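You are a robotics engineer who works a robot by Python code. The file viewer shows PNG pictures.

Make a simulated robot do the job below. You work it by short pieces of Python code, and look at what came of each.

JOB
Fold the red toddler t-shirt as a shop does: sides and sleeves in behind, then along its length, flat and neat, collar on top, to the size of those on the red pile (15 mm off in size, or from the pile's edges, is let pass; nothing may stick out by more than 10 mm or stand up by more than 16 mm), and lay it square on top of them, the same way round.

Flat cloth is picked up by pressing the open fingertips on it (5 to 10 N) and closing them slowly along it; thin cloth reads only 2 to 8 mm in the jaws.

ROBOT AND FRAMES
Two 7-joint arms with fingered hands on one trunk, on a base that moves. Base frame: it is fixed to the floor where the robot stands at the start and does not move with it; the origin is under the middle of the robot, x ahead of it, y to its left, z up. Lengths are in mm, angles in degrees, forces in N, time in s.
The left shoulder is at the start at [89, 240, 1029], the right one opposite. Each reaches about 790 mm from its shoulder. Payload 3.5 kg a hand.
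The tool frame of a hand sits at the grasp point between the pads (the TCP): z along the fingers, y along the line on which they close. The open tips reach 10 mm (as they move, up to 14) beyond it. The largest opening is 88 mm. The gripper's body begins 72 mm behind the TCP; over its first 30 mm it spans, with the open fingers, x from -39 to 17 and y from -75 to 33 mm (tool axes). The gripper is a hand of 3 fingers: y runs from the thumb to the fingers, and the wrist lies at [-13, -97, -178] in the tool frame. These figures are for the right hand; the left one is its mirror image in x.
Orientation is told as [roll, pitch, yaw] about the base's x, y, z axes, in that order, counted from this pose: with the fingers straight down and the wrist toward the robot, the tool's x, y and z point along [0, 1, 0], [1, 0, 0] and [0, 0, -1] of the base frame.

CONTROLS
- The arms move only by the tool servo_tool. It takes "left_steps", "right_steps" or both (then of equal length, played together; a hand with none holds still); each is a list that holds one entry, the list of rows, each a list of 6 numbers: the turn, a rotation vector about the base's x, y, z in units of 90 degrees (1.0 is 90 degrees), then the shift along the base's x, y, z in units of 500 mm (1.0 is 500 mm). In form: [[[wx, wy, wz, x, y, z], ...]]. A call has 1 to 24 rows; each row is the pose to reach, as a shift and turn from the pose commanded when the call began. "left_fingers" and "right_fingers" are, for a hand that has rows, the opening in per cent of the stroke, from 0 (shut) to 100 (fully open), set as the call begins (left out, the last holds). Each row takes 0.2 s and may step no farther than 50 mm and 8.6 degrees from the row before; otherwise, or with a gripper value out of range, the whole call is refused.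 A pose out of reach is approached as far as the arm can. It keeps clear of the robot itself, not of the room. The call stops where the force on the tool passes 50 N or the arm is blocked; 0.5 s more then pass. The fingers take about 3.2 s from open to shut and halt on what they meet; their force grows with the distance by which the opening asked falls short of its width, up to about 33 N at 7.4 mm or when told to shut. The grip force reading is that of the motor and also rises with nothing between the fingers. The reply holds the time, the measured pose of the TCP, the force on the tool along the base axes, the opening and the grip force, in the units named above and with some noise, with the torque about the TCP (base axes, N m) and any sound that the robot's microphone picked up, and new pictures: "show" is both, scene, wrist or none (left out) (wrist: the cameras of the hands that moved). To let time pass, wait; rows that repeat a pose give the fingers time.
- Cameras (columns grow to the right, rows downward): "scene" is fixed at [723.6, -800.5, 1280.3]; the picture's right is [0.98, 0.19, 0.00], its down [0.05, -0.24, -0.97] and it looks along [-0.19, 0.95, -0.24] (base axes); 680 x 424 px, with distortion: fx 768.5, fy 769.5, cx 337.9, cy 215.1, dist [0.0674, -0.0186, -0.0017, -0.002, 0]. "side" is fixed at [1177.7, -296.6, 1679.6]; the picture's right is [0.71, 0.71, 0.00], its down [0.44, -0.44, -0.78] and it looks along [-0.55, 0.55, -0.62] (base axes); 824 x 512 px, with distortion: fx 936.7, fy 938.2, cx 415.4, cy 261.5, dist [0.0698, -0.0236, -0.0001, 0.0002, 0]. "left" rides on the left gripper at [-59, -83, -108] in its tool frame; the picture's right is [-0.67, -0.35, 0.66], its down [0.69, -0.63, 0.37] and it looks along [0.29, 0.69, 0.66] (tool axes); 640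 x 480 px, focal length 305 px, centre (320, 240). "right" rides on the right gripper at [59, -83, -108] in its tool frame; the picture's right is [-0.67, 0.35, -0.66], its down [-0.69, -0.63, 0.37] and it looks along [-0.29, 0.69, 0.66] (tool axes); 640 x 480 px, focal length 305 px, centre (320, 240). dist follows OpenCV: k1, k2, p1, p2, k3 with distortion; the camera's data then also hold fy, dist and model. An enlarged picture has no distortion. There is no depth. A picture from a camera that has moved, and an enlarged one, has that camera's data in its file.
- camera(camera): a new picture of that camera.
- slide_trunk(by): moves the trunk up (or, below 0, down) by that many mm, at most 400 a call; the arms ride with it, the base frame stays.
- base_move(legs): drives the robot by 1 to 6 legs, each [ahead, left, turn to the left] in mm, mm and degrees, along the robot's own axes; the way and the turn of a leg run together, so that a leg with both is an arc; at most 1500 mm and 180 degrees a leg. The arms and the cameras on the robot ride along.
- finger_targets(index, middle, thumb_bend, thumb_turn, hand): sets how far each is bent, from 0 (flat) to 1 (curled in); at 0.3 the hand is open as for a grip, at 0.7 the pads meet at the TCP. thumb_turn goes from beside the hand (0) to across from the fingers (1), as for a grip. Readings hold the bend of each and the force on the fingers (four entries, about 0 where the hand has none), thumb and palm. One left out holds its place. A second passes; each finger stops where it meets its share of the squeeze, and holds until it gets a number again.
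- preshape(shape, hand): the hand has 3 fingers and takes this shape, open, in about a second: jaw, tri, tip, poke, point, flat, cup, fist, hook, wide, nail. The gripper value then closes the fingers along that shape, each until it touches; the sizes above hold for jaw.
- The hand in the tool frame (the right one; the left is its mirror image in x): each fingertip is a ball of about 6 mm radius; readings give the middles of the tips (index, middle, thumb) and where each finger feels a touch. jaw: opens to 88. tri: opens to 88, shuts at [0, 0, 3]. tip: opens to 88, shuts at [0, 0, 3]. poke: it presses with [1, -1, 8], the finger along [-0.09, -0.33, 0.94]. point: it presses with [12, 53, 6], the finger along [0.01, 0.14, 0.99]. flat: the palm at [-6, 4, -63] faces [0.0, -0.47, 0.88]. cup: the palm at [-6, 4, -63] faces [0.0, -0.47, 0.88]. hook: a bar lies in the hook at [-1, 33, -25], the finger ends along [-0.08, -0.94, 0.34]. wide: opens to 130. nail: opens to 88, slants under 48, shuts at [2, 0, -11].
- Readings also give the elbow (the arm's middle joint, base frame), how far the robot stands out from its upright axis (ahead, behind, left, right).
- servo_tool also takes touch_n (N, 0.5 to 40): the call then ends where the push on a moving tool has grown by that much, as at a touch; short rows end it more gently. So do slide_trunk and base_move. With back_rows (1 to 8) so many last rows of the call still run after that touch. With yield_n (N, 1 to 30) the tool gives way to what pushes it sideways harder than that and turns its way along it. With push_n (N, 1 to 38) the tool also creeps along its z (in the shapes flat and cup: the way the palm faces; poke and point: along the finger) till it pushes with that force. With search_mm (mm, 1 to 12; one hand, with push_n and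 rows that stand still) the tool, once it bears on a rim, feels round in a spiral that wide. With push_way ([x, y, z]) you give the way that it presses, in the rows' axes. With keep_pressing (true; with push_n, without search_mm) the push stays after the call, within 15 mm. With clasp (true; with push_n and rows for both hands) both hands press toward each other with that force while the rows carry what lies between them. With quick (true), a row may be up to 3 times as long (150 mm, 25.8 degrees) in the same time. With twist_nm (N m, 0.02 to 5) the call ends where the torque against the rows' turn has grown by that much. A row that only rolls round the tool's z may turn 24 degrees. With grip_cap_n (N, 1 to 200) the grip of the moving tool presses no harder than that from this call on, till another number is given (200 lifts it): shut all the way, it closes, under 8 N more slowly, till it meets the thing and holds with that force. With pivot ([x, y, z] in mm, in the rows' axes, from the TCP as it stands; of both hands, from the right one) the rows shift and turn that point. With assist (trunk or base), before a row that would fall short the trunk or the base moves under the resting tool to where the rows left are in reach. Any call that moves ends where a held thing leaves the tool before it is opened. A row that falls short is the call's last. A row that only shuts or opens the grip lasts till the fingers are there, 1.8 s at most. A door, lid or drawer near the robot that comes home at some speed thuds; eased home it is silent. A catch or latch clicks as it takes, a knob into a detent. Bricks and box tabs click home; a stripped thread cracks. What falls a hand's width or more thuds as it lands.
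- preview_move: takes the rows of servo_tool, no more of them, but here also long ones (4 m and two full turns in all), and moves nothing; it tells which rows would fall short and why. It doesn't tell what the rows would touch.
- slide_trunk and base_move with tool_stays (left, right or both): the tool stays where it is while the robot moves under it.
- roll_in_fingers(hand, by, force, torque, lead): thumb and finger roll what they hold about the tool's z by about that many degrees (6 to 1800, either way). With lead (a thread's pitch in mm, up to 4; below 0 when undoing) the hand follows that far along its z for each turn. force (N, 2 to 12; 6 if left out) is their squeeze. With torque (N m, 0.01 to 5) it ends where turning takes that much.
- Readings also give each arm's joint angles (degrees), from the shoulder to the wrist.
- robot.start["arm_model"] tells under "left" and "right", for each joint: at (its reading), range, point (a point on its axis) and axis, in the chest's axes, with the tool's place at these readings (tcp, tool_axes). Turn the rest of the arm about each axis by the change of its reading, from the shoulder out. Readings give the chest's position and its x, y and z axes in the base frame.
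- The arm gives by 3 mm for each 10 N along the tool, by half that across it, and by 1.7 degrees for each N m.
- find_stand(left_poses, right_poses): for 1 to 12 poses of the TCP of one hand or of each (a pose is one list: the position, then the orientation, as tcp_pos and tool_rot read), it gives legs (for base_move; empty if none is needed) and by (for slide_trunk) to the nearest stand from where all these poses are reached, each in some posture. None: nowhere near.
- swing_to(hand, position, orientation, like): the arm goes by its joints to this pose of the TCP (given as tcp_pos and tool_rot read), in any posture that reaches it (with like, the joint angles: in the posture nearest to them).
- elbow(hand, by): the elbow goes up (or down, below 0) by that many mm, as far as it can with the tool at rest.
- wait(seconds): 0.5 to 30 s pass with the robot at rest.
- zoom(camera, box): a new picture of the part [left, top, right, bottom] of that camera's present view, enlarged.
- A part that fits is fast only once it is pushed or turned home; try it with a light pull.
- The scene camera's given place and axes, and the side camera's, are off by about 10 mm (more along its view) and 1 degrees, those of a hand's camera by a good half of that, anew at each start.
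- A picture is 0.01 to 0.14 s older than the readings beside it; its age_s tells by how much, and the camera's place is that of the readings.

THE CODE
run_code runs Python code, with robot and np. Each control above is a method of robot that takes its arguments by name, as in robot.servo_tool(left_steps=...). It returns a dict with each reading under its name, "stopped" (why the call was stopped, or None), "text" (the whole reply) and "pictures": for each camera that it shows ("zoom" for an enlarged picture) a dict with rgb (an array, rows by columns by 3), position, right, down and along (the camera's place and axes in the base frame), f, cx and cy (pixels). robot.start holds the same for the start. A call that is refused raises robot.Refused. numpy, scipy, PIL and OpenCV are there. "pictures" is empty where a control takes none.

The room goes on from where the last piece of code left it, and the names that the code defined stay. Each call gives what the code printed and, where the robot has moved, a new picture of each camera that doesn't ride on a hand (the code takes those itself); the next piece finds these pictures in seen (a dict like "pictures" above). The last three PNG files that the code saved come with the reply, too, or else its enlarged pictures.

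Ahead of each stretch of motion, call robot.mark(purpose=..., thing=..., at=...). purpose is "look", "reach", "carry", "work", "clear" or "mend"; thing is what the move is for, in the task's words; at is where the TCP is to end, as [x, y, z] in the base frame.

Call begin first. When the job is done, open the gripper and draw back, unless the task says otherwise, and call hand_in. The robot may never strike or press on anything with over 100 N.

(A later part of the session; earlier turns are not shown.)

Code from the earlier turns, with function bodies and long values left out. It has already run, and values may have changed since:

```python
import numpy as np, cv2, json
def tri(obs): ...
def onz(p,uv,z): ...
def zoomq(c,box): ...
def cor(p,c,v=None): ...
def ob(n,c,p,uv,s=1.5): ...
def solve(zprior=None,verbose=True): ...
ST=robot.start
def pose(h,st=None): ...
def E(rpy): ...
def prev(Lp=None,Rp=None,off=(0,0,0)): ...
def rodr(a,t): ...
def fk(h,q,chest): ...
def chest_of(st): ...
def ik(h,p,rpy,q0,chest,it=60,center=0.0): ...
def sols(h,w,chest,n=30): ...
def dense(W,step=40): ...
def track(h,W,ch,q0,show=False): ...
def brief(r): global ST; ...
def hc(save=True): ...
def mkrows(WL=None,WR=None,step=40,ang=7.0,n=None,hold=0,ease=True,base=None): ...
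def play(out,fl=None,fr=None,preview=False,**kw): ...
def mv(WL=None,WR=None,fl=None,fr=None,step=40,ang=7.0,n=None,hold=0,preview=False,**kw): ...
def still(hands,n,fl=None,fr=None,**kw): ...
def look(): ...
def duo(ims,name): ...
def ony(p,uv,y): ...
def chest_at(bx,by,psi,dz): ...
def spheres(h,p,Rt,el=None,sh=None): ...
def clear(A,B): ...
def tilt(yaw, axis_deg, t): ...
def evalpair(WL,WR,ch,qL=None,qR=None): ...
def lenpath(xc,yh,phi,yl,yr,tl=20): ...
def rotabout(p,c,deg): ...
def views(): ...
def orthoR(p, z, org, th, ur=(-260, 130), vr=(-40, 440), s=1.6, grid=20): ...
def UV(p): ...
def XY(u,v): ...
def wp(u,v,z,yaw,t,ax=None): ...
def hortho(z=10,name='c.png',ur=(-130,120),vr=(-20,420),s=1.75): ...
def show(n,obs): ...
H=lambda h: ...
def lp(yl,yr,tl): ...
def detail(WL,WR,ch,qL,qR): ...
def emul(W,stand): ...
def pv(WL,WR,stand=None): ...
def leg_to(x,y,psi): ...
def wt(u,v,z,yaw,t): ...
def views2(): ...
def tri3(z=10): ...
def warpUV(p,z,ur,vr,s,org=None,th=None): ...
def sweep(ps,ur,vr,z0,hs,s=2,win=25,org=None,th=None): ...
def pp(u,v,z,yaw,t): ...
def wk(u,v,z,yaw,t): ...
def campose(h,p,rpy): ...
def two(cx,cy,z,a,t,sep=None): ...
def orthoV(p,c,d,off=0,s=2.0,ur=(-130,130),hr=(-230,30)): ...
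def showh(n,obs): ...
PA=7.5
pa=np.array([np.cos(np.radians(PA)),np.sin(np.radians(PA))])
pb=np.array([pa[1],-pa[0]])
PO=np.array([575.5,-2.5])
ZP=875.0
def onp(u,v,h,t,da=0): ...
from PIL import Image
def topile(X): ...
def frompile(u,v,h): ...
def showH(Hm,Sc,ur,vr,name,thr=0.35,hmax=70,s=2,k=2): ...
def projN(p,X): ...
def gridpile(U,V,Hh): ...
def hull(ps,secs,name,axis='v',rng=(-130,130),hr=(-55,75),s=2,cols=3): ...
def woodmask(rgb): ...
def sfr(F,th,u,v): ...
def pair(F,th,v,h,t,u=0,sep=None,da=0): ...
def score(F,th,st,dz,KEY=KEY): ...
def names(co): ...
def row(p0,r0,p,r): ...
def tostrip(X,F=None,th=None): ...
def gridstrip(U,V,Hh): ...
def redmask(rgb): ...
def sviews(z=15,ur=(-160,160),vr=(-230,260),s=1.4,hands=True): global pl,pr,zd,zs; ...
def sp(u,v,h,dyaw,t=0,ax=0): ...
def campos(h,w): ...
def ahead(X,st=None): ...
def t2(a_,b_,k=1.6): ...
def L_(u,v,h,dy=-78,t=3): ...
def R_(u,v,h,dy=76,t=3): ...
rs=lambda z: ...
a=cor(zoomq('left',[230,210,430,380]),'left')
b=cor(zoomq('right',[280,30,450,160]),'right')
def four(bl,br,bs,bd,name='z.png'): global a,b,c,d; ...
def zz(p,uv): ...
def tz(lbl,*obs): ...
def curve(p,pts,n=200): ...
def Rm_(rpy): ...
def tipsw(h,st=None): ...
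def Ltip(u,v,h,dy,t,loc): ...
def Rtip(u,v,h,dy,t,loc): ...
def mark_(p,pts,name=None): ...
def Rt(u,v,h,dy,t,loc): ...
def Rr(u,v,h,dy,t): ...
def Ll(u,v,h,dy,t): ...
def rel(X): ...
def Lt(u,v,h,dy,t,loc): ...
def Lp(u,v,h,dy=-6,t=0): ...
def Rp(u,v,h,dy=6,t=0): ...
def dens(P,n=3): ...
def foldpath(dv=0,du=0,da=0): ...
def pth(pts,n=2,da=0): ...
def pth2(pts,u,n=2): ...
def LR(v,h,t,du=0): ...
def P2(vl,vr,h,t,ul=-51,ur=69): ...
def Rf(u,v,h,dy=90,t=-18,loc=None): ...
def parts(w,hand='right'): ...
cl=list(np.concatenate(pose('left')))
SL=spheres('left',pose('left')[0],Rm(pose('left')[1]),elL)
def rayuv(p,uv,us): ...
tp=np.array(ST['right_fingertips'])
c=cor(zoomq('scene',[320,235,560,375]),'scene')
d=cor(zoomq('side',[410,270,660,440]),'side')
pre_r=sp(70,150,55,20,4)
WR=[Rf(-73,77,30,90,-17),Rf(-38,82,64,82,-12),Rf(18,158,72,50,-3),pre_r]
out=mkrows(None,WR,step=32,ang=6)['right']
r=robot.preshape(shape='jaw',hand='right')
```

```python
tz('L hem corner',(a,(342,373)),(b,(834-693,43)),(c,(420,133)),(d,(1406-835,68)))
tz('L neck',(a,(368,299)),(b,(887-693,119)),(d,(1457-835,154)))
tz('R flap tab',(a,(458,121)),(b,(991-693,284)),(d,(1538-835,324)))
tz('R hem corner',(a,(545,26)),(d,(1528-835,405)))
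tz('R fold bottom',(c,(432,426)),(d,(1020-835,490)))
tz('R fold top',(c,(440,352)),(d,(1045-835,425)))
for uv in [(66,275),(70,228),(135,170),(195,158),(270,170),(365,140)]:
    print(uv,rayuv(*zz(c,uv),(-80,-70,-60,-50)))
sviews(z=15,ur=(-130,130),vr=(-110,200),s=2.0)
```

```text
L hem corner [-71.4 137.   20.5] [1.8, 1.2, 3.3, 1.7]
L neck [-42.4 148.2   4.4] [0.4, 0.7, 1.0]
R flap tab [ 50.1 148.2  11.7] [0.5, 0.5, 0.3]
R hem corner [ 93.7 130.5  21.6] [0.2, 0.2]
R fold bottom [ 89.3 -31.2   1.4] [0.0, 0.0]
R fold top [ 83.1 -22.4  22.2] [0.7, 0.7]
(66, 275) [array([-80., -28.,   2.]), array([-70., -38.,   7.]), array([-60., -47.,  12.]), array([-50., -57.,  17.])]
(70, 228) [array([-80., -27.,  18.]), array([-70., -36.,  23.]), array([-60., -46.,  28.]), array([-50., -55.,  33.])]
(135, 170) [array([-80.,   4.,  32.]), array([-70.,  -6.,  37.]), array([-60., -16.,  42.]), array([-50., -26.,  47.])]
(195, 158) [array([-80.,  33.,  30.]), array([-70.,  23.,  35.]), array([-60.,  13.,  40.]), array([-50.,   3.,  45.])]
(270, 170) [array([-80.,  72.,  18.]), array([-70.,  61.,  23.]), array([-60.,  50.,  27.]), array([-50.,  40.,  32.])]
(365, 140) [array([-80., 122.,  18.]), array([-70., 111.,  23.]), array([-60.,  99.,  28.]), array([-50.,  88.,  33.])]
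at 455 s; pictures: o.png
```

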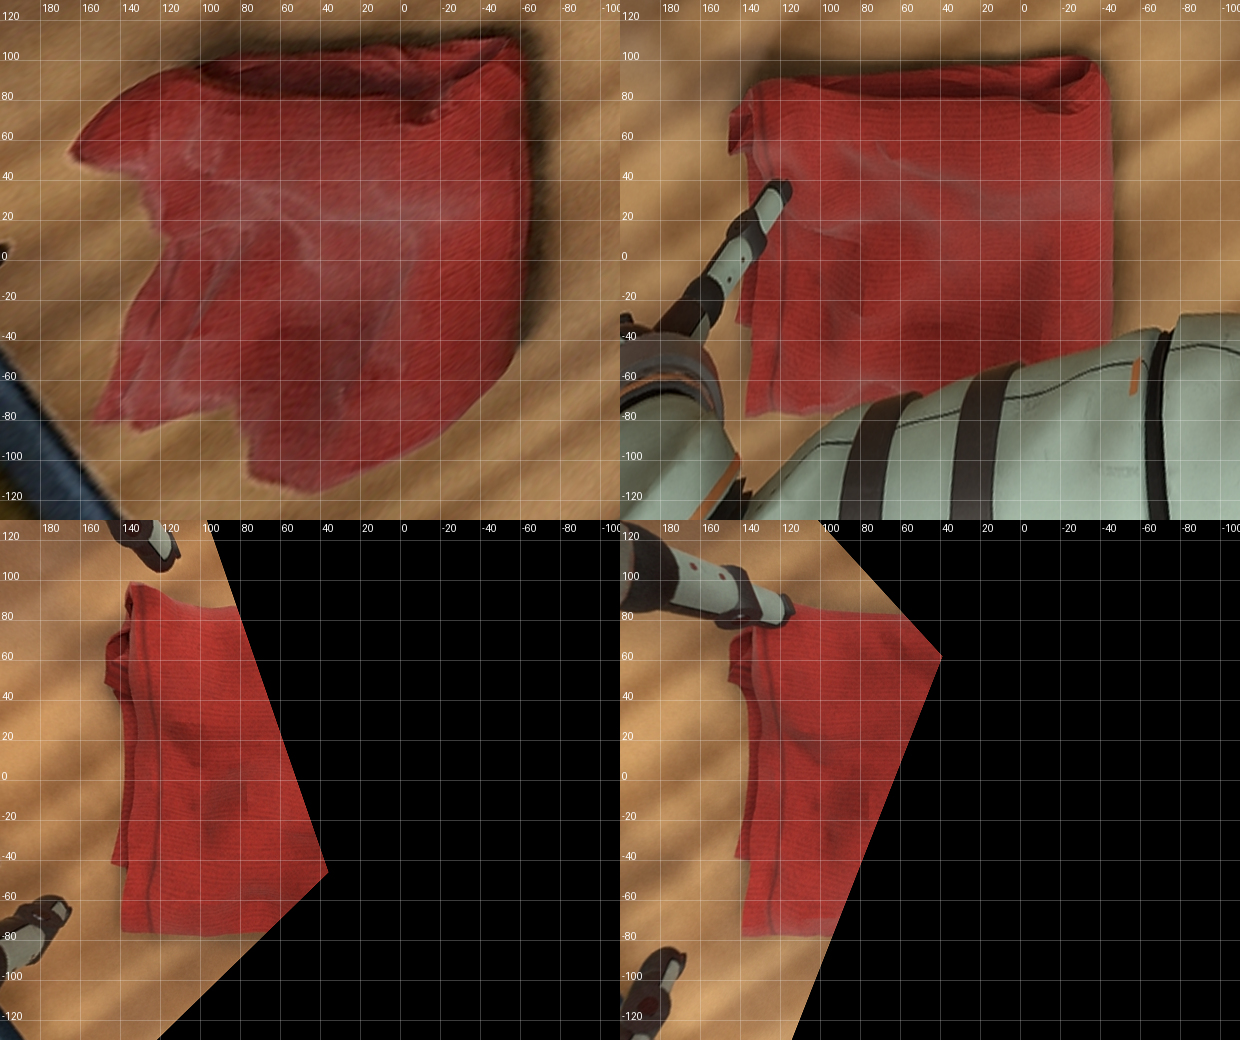

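```python
zs2=cor(zoomq('scene',[310,345,540,424]),'scene'); zd2=cor(zoomq('side',[200,430,400,512]),'side')
Image.fromarray(np.hstack([rs(zs2),rs(zd2)])).save('a.png')
print(PO,PA,ZP,pa,pb)
lay=[(192,200,0),(188,165,-2),(110,125,-16),(60,75,-24),(27,16,-30),(0,16,-24),(-15,40,-15)]
P=[onp(0,v,h,t) for v,h,t in lay]; WLp=[p[0] for p in P]; WRp=[p[1] for p in P]
res=[]
for x in (80,110,140,170,200):
  for y in (-60,-20,20,60):
    for psi in (0,7.5,15):
      for dz in (140,181):
        e=evalpair(WLp,WRp,chest_at(x,y,psi,dz)); res.append((e[1],e[0],x,y,psi,dz))
res.sort(reverse=True); print([r_ for r_ in res if r_[1]==0][:25])
```

```text
[575.5  -2.5] 7.5 875.0 [0.99144486 0.13052619] [ 0.13052619 -0.99144486]
[(30, 0, 80, 20, 0, 181), (30, 0, 80, -60, 7.5, 181), (28, 0, 80, 60, 0, 181), (26, 0, 80, -20, 7.5, 181), (24, 0, 110, 20, 0, 181), (24, 0, 110, -60, 7.5, 181), (23, 0, 80, 20, 7.5, 181), (23, 0, 80, 20, 0, 140), (23, 0, 80, -60, 7.5, 140), (22, 0, 110, 60, 0, 181), (22, 0, 110, -20, 0, 181), (21, 0, 80, 60, 0, 140), (21, 0, 80, -20, 0, 181), (20, 0, 110, -20, 7.5, 181), (20, 0, 80, -20, 0, 140), (19, 0, 140, -60, 7.5, 181), (19, 0, 110, -60, 0, 181), (19, 0, 80, -20, 7.5, 140), (18, 0, 140, 20, 0, 181), (18, 0, 110, 20, 7.5, 181), (18, 0, 110, -60, 15, 181), (17, 0, 110, -60, 7.5, 140), (17, 0, 80, -60, 0, 140), (16, 0, 140, 60, 0, 181), (16, 0, 140, -20, 0, 181)]
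at 455 s; pictures: a.png
```

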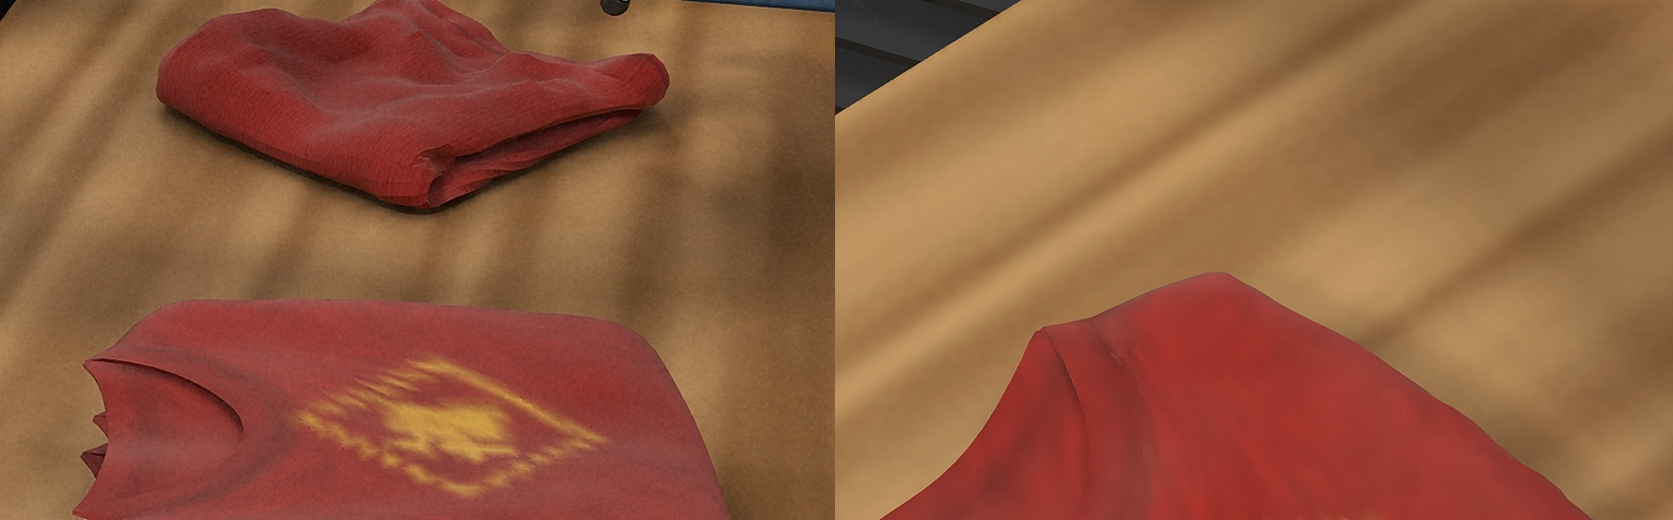

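```python
X,e=tri([zz(zs2,(83,362)),zz(zd2,(1040-835,328))]); print(X,topile(X),e)
print('R neck (scene)',topile(onz(*zz(zs2,(73,514)),X[2])))
print('L shoulder (side)',topile(onz(*zz(zd2,(1222-835,272)),ZP-3)))
for uv in [(1400,385),(1560,490)]: print(topile(onz(*zz(zd2,(uv[0]-835,uv[1])),ZP-5)))
for uv in [(200,300),(400,300),(600,318),(650,345),(690,415),(720,505)]: print(uv,topile(onz(*zz(zs2,uv),ZP-3)))
pl_=sp(-50,134,38,-26,5); pr_=sp(64,134,38,22,5)
detail([pl_,sp(-50,134,0,-26,6),sp(-52,113,0,-26,14)],[pr_,sp(64,134,0,22,6),sp(66,113,0,22,14)],chest_of(ST),ST['left_joint angles'],ST['right_joint angles'])
```

```text
[571.9  38.1 869.2] [-40.7   1.7  -5.8] [0.2, 0.2]
R neck (scene) [59.6  4.9 -5.8]
L shoulder (side) [-81.2  28.4  -3. ]
[-83.2  88.7  -5. ]
[-83.1 141.9  -5. ]
(200, 300) [-86.3  39.1  -3. ]
(400, 300) [-92.3 107.9  -3. ]
(600, 318) [-83.6 175.4  -3. ]
(650, 345) [-63.8 189.6  -3. ]
(690, 415) [-13.7 195.5  -3. ]
(720, 505) [ 43.9 195.8  -3. ]
[657. 522. 870.] [  61.   17.  -54.   86.   58. -105.  101.] 0 40 [ 327.  253. -118.] | [ 61.  40. -51.  76.  91. -70.  10.] 0 63 | 20
[657. 522. 832.] [ 59.  17. -56.  82.  54. -97.  99.] 0 40 [ 321.  251. -130.] | [ 59.  37. -51.  71.  89. -67.   6.] 0 60 | 20
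[643. 507. 832.] [ 58.  16. -54.  82.  62. -99.  98.] 0 39 [ 319.  252. -134.] | [ 62.  37. -54.  70.  96. -75.  10.] 0 60 | 24
at 455 s; pictures: none, as the robot has not moved
```

```python
pl_=sp(-50,134,34,-26,6); pr_=sp(64,134,34,22,6)
robot.mark(purpose='reach',thing='open end of the folded red toddler t-shirt',at=[float(x) for x in sp(-50,134,1,-26,6)[:3]])
r=mv([pl_],[pr_],fl=54,fr=54,n=7)
Q=look()
print(tipsw('left'),tipsw('right'))
sviews(z=8,ur=(-120,130),vr=(60,200),s=3.0)
```

```text
t 457.3 stopped: None
left [656.7, 522.3, 865.5] [-2.3, 5.8, 26.5] F [0.8, 0.0, 0.9] w 46.7 g 0.0 ff [0.0, 0.0, 0.0, 0.0, 0.1, 0.0] q [  61.   17.  -54.   86.   59. -105.  101.]
right [747.0, 453.1, 865.5] [2.1, 5.8, 74.6] F [0.6, 1.0, 2.0] w 47.7 g 0.2 ff [0.0, 0.0, 0.1, 0.0, 0.1, 0.0] q [ 62.  40. -51.  76.  92. -71.  11.]
  > left joints allow a turn about the tool's z of: [120.0, -70.0]
  > right joints allow a turn about the tool's z of: [80.0, -50.0]
[[-32.3 158.1  37.9]
 [-45.6 164.2  37.2]
 [-63.9 106.1  44.6]] [[ 47.5 159.1  37. ]
 [ 60.4 164.2  37.4]
 [ 75.  106.2  44.8]]
at 457 s; pictures: scene, side, tips.png, hands.png, o.png
```

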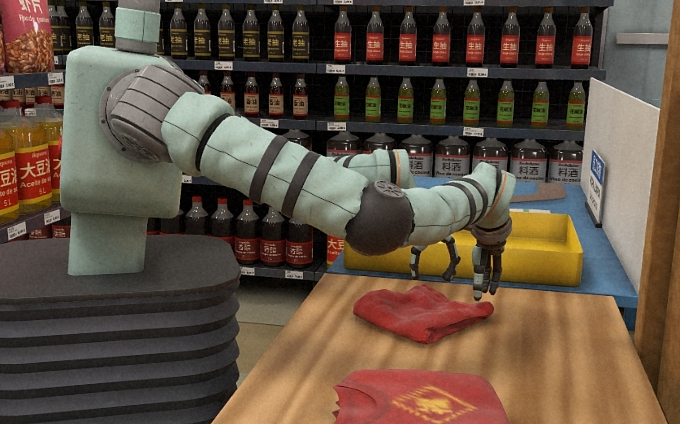

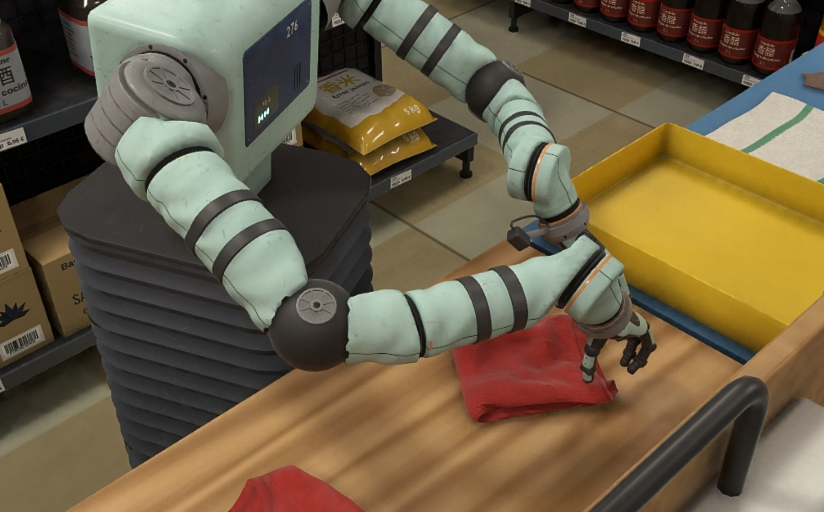

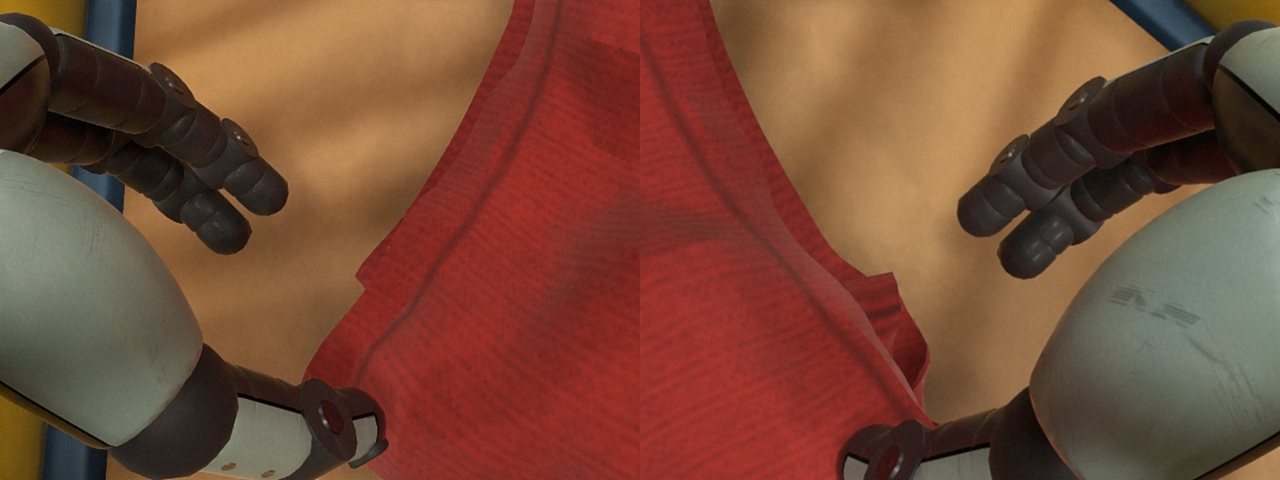

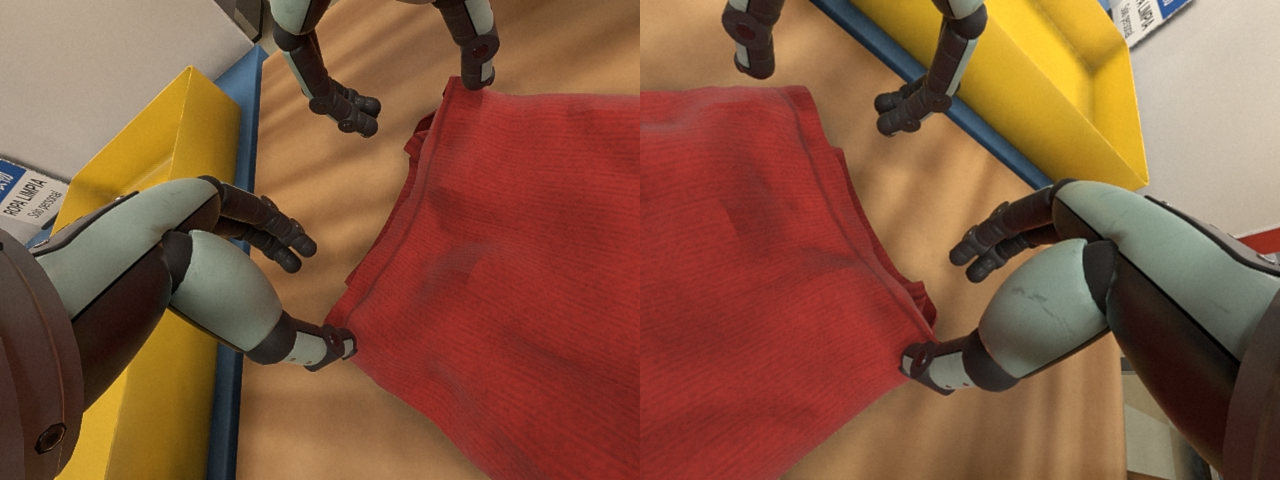

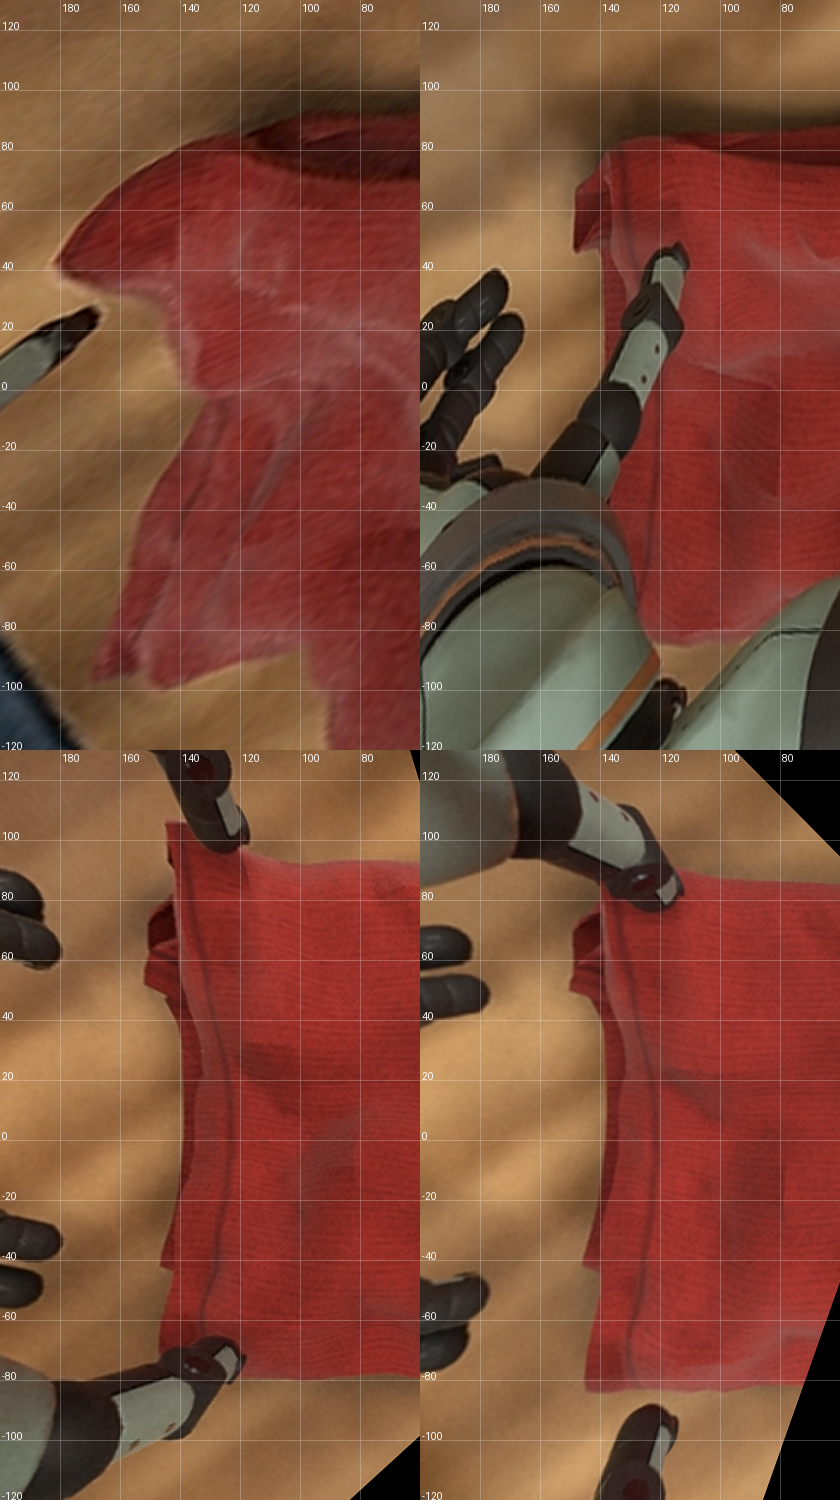

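```python
thl=np.array(ST['left_fingertips'][2]); thr=np.array(ST['right_fingertips'][2]); print(thl,thr)
DL,DR=-28,24
WL=[Lt(-56,106,18,DL,4.2,thl),Lt(-56,106,4.3,DL,4.2,thl)]; WR=[Rt(71.5,106,18,DR,4.2,thr),Rt(71.5,106,4.3,DR,4.2,thr)]
detail(WL,WR,chest_of(ST),ST['left_joint angles'],ST['right_joint angles'])
r=mv(WL,WR,step=9,ang=3,hold=1)
Q=look()
print(tipsw('left'),tipsw('right'))
```

```text
[  0.1 -30.9   2.5] [ -0.4 -29.8   2.2]
[663. 516. 846.] [  62.   15.  -56.   81.   55. -100.   98.] 0 38 [ 326.  241. -121.] | [ 59.  38. -51.  75.  88. -67.   7.] 0 61 | 6
[663. 516. 832.] [ 61.  15. -58.  79.  53. -97.  97.] 0 38 [ 324.  240. -126.] | [ 58.  37. -51.  74.  87. -65.   5.] 0 60 | 6
t 458.7 stopped: None
left [663.1, 516.0, 833.4] [-0.3, 4.1, 24.2] F [1.3, -1.2, 4.7] w 47.0 g 0.1 ff [0.0, 0.0, 0.0, 0.0, 0.0, 0.0] q [ 61.  15. -57.  80.  53. -98.  97.]
right [742.6, 454.9, 833.5] [0.1, 4.3, 76.4] F [-0.3, 2.2, 6.1] w 48.0 g 0.1 ff [0.0, 0.0, 0.1, 0.0, 0.0, 0.1] q [ 58.  38. -51.  75.  87. -66.   6.]
  > left joints allow a turn about the tool's z of: [110.0, -50.0]
  > right joints allow a turn about the tool's z of: [60.0, -50.0]
[[-22.4 156.4   6.5]
 [-35.5 163.1   6.3]
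 [-56.2 105.6  11.6]] [[ 42.2 157.5   5.6]
 [ 54.9 163.1   6.5]
 [ 70.9 104.8  12.3]]
at 459 s; pictures: scene, side, tips.png, hands.png
```

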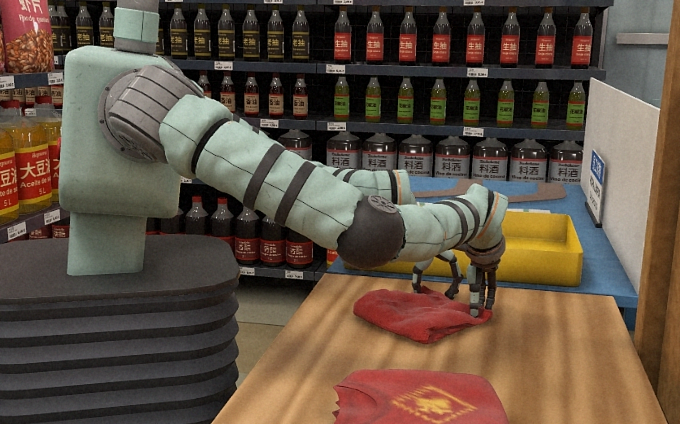

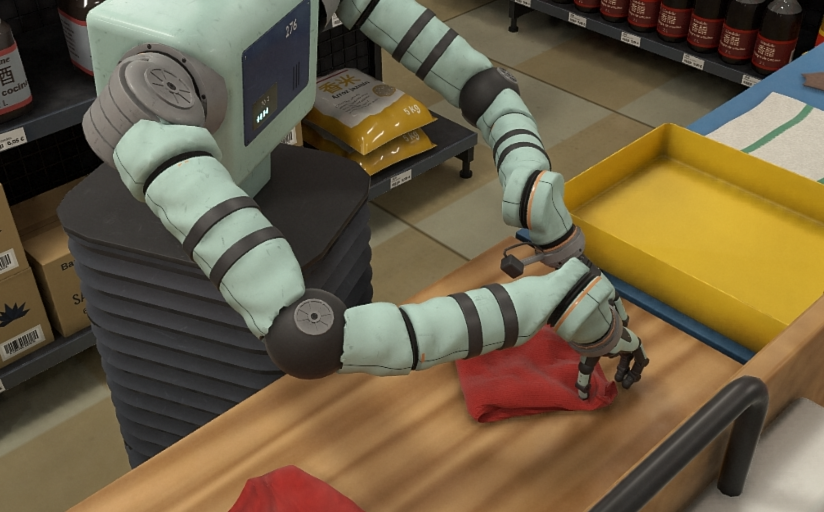

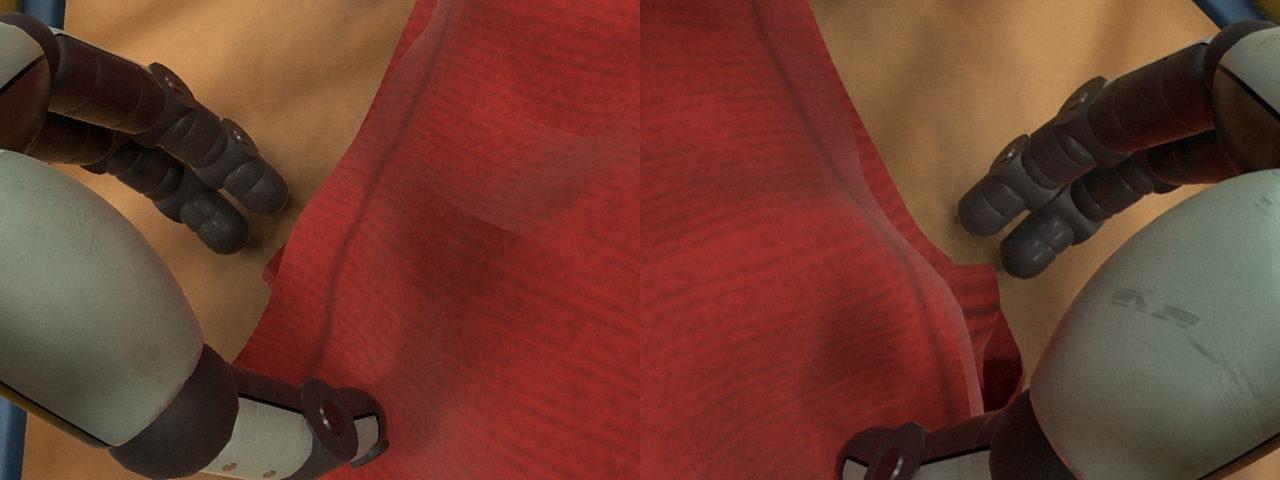

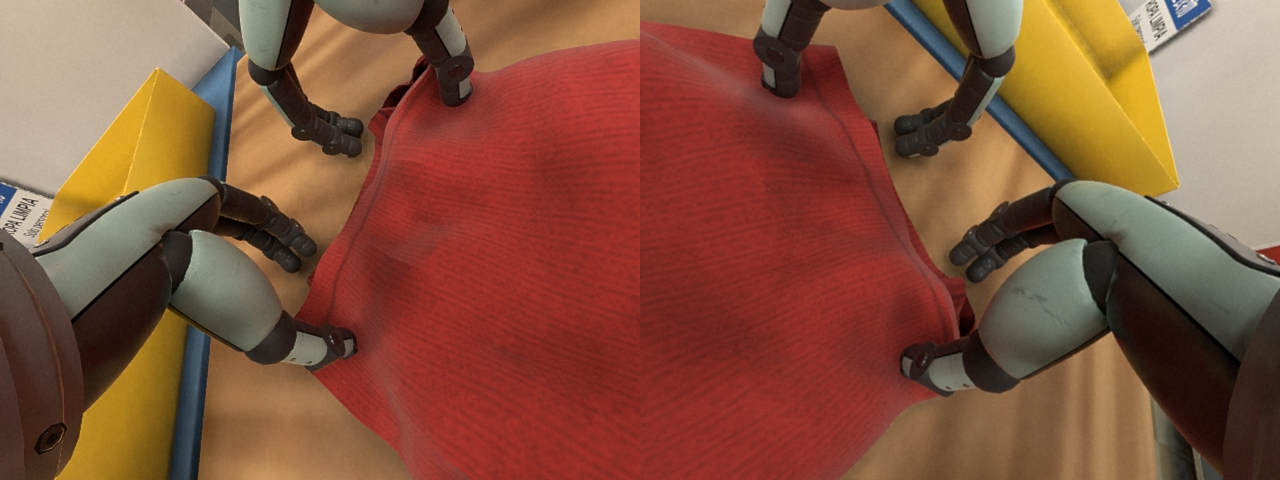

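```python
ys=[28.5,26,23.2,20.4,17.6,14.8,12,9.5,8.5,8.5,8.5]; ts=[4.4,4.8,5.4,6.2,7.2,8.6,10.5,12.5,13.5,13.5,13.5]
# keep the commanded height continuous with the present pose
hl=tipsw('left')[2][2]-6; hr=tipsw('right')[2][2]-6
BL=np.array([Lt(-56+0.2*i,106+0.4*i,hl-0.1*i,DL,t,[0,-y,2.5+0.08*i]) for i,(y,t) in enumerate(zip(ys,ts))])
BR=np.array([Rt(71-0.2*i,105.3+0.45*i,hr-0.1*i,DR,t,[0,-y,2.3+0.08*i]) for i,(y,t) in enumerate(zip(ys,ts))])
detail(BL[::5],BR[::5],chest_of(ST),ST['left_joint angles'],ST['right_joint angles'])
robot.mark(purpose='work',thing='red toddler t-shirt, pinch all layers at the open end',at=[float(x) for x in BL[-1][:3]])
r=play({'left':BL,'right':BR},fl=0,fr=0,push_n=8,grip_cap_n=18)
Q=look()
print(tipsw('left'),tipsw('right'),ST['left_fingertips'],ST['right_fingertips'])
c=cor(zoomq('scene',[340,255,520,355]),'scene'); d=cor(zoomq('side',[440,290,660,440]),'side')
Image.fromarray(np.hstack([rs(c),rs(d)])).save('z.png')
```

```text
[661. 516. 833.] [ 61.  15. -57.  80.  53. -98.  97.] 0 38 [ 323.  240. -127.] | [ 59.  37. -51.  74.  87. -66.   5.] 0 60 | 7
[651. 511. 833.] [  61.   14.  -56.   80.   58. -101.   97.] 0 37 [ 323.  238. -127.] | [ 60.  38. -53.  74.  89. -70.   8.] 0 61 | 9
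[647. 509. 833.] [  62.   13.  -54.   77.   64. -103.   95.] 0 36 [ 325.  232. -122.] | [ 63.  37. -55.  71.  91. -75.  10.] 0 60 | 3
t 461.8 stopped: None
left [647.6, 509.2, 833.0] [0.3, 13.3, 24.8] F [-0.2, -0.7, 6.7] w 0.0 g 17.9 ff [0.0, 0.0, 0.1, 0.0, 0.1, 0.0] q [  62.   13.  -54.   77.   63. -105.   96.]
right [739.1, 439.8, 832.7] [-0.1, 13.0, 76.8] F [1.6, 0.3, 6.6] w 0.0 g 18.7 ff [0.0, 0.0, 0.0, 0.0, 0.0, 0.1] q [ 62.  37. -55.  73.  90. -75.  10.]
  > left joints allow a turn about the tool's z of: [100.0, -50.0]
  > right joints allow a turn about the tool's z of: [50.0, -50.0]
[[-44.  115.4   8.8]
 [-57.4 121.1   7.8]
 [-55.1 105.9  11.3]] [[ 61.1 116.    8.1]
 [ 71.3 121.5   8.3]
 [ 71.  105.9  11.6]] [[-6.1, 0.9, 2.5], [8.4, 0.0, 3.8], [-0.7, -12.9, 3.3]] [[4.8, 0.2, 3.1], [-6.7, 1.0, 2.8], [-0.1, -13.5, 2.7]]
at 463 s; pictures: scene, side, tips.png, hands.png, z.png
```

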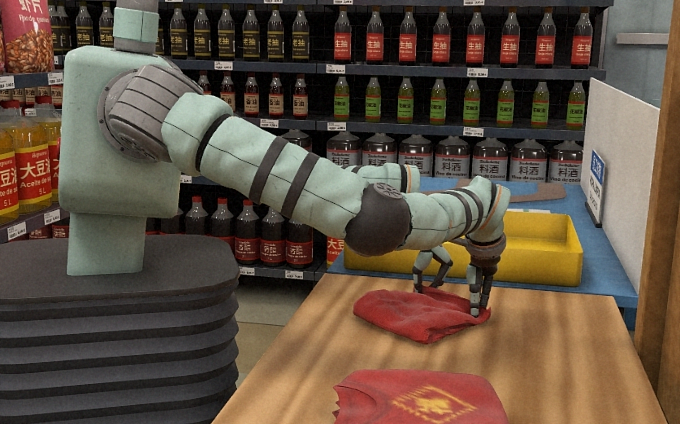

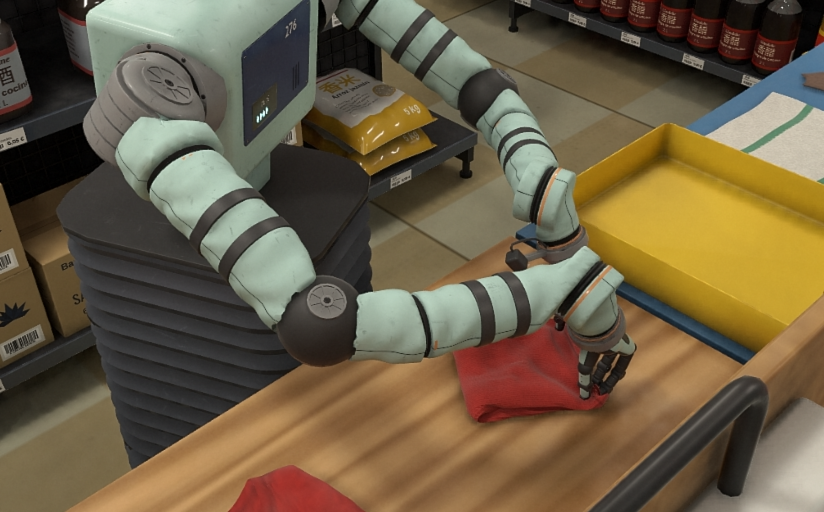

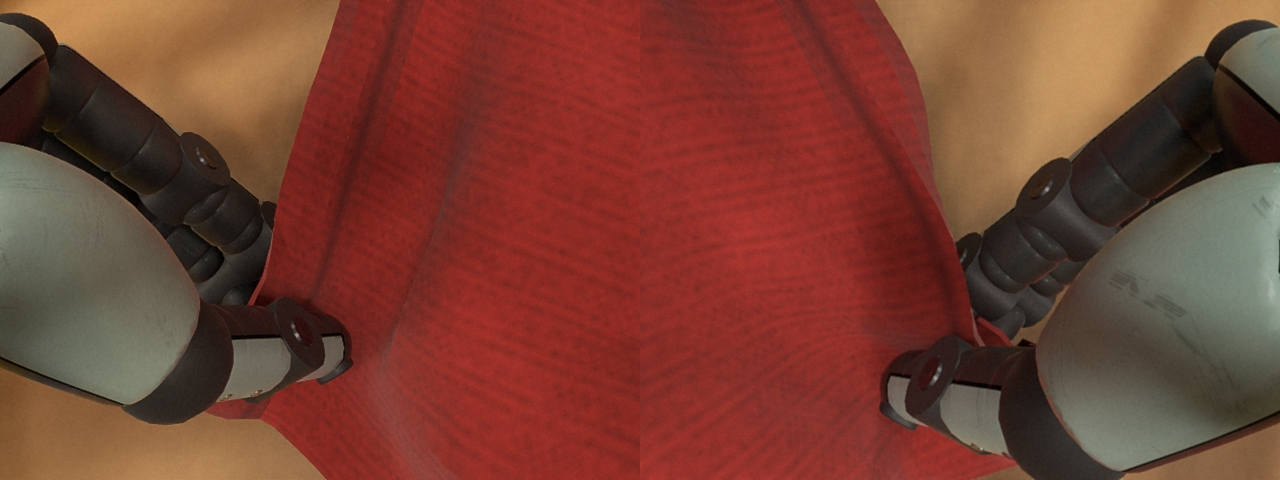

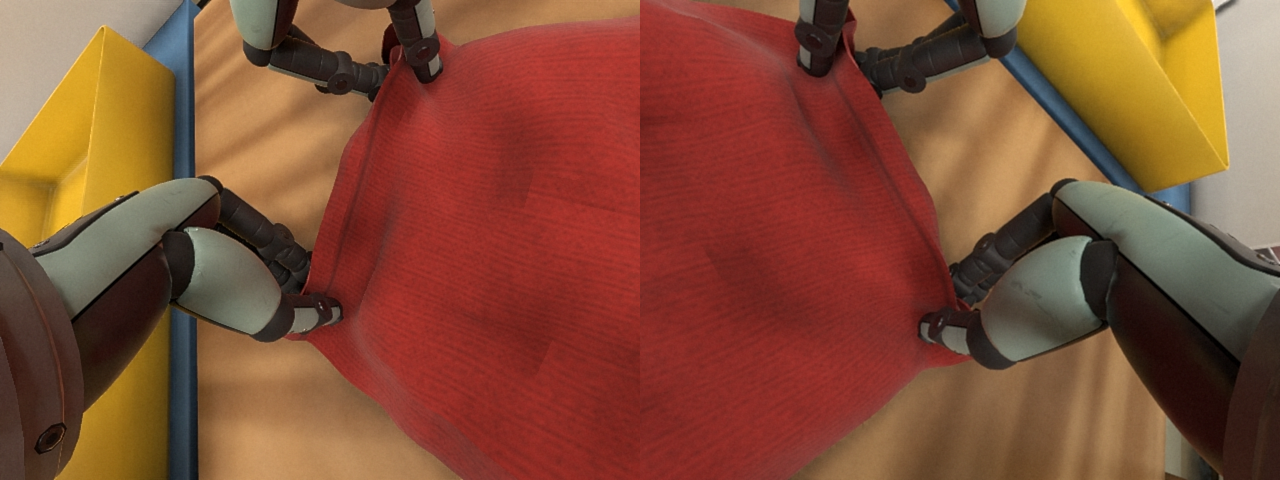

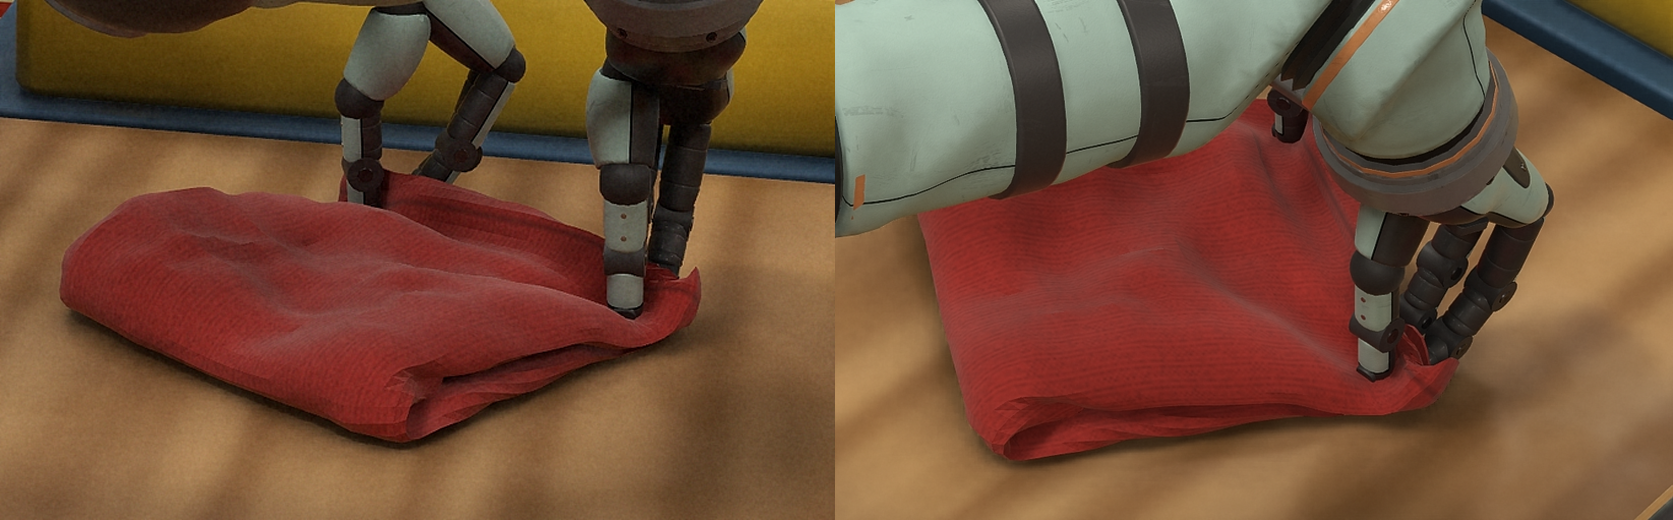

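```python
pL=tostrip(pose('left')[0]); pR=tostrip(pose('right')[0]); print(pL,pR)
WL=[Ll(pL[0],pL[1]-1,14,DL,10),Ll(pL[0],pL[1]-6,38,DL,5)]; WR=[Rr(pR[0],pR[1]-1,14,DR,10),Rr(pR[0],pR[1]-6,38,DR,5)]
robot.mark(purpose='carry',thing='folded red toddler t-shirt',at=[float(x) for x in onp(0,27,16,-30)[0][:3]])
r=mv(WL,WR,step=11,ang=3.5)
Q=look()
print(tipsw('left'),tipsw('right'),ST['left_fingertips'],ST['right_fingertips'])
c=cor(zoomq('scene',[340,255,520,355]),'scene'); d=cor(zoomq('side',[480,300,660,430]),'side')
Image.fromarray(np.hstack([rs(c),rs(d)])).save('z.png')
```

```text
[-49.5 118.   11.5] [ 65.3 118.4  11.2]
t 463.9 stopped: None
left [643.9, 504.3, 866.8] [0.0, 5.1, 24.7] F [0.0, -0.2, 0.5] w 0.0 g 17.6 ff [0.0, 0.0, 0.0, 0.0, 0.0, 0.0] q [  61.   15.  -54.   88.   59. -110.  103.]
right [736.0, 434.0, 867.5] [0.1, 5.3, 76.5] F [-1.1, -0.2, 0.0] w 0.0 g 17.6 ff [0.1, 0.0, 0.0, 0.0, 0.1, 0.0] q [ 59.  44. -51.  83.  90. -71.  12.]
  > left joints allow a turn about the tool's z of: [130.0, -60.0]
  > right joints allow a turn about the tool's z of: [60.0, -70.0]
[[-44.3 111.8  42.5]
 [-58.8 115.7  41. ]
 [-55.7 100.8  43.4]] [[ 62.  109.9  42.9]
 [ 72.2 115.3  43.1]
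 [ 72.   99.4  44.6]] [[-4.6, 2.7, 2.6], [10.0, -0.5, 4.4], [0.3, -12.4, 3.0]] [[4.8, 0.2, 3.1], [-6.7, 1.0, 2.8], [-0.1, -13.5, 2.7]]
at 464 s; pictures: scene, side, tips.png, hands.png, z.png
```

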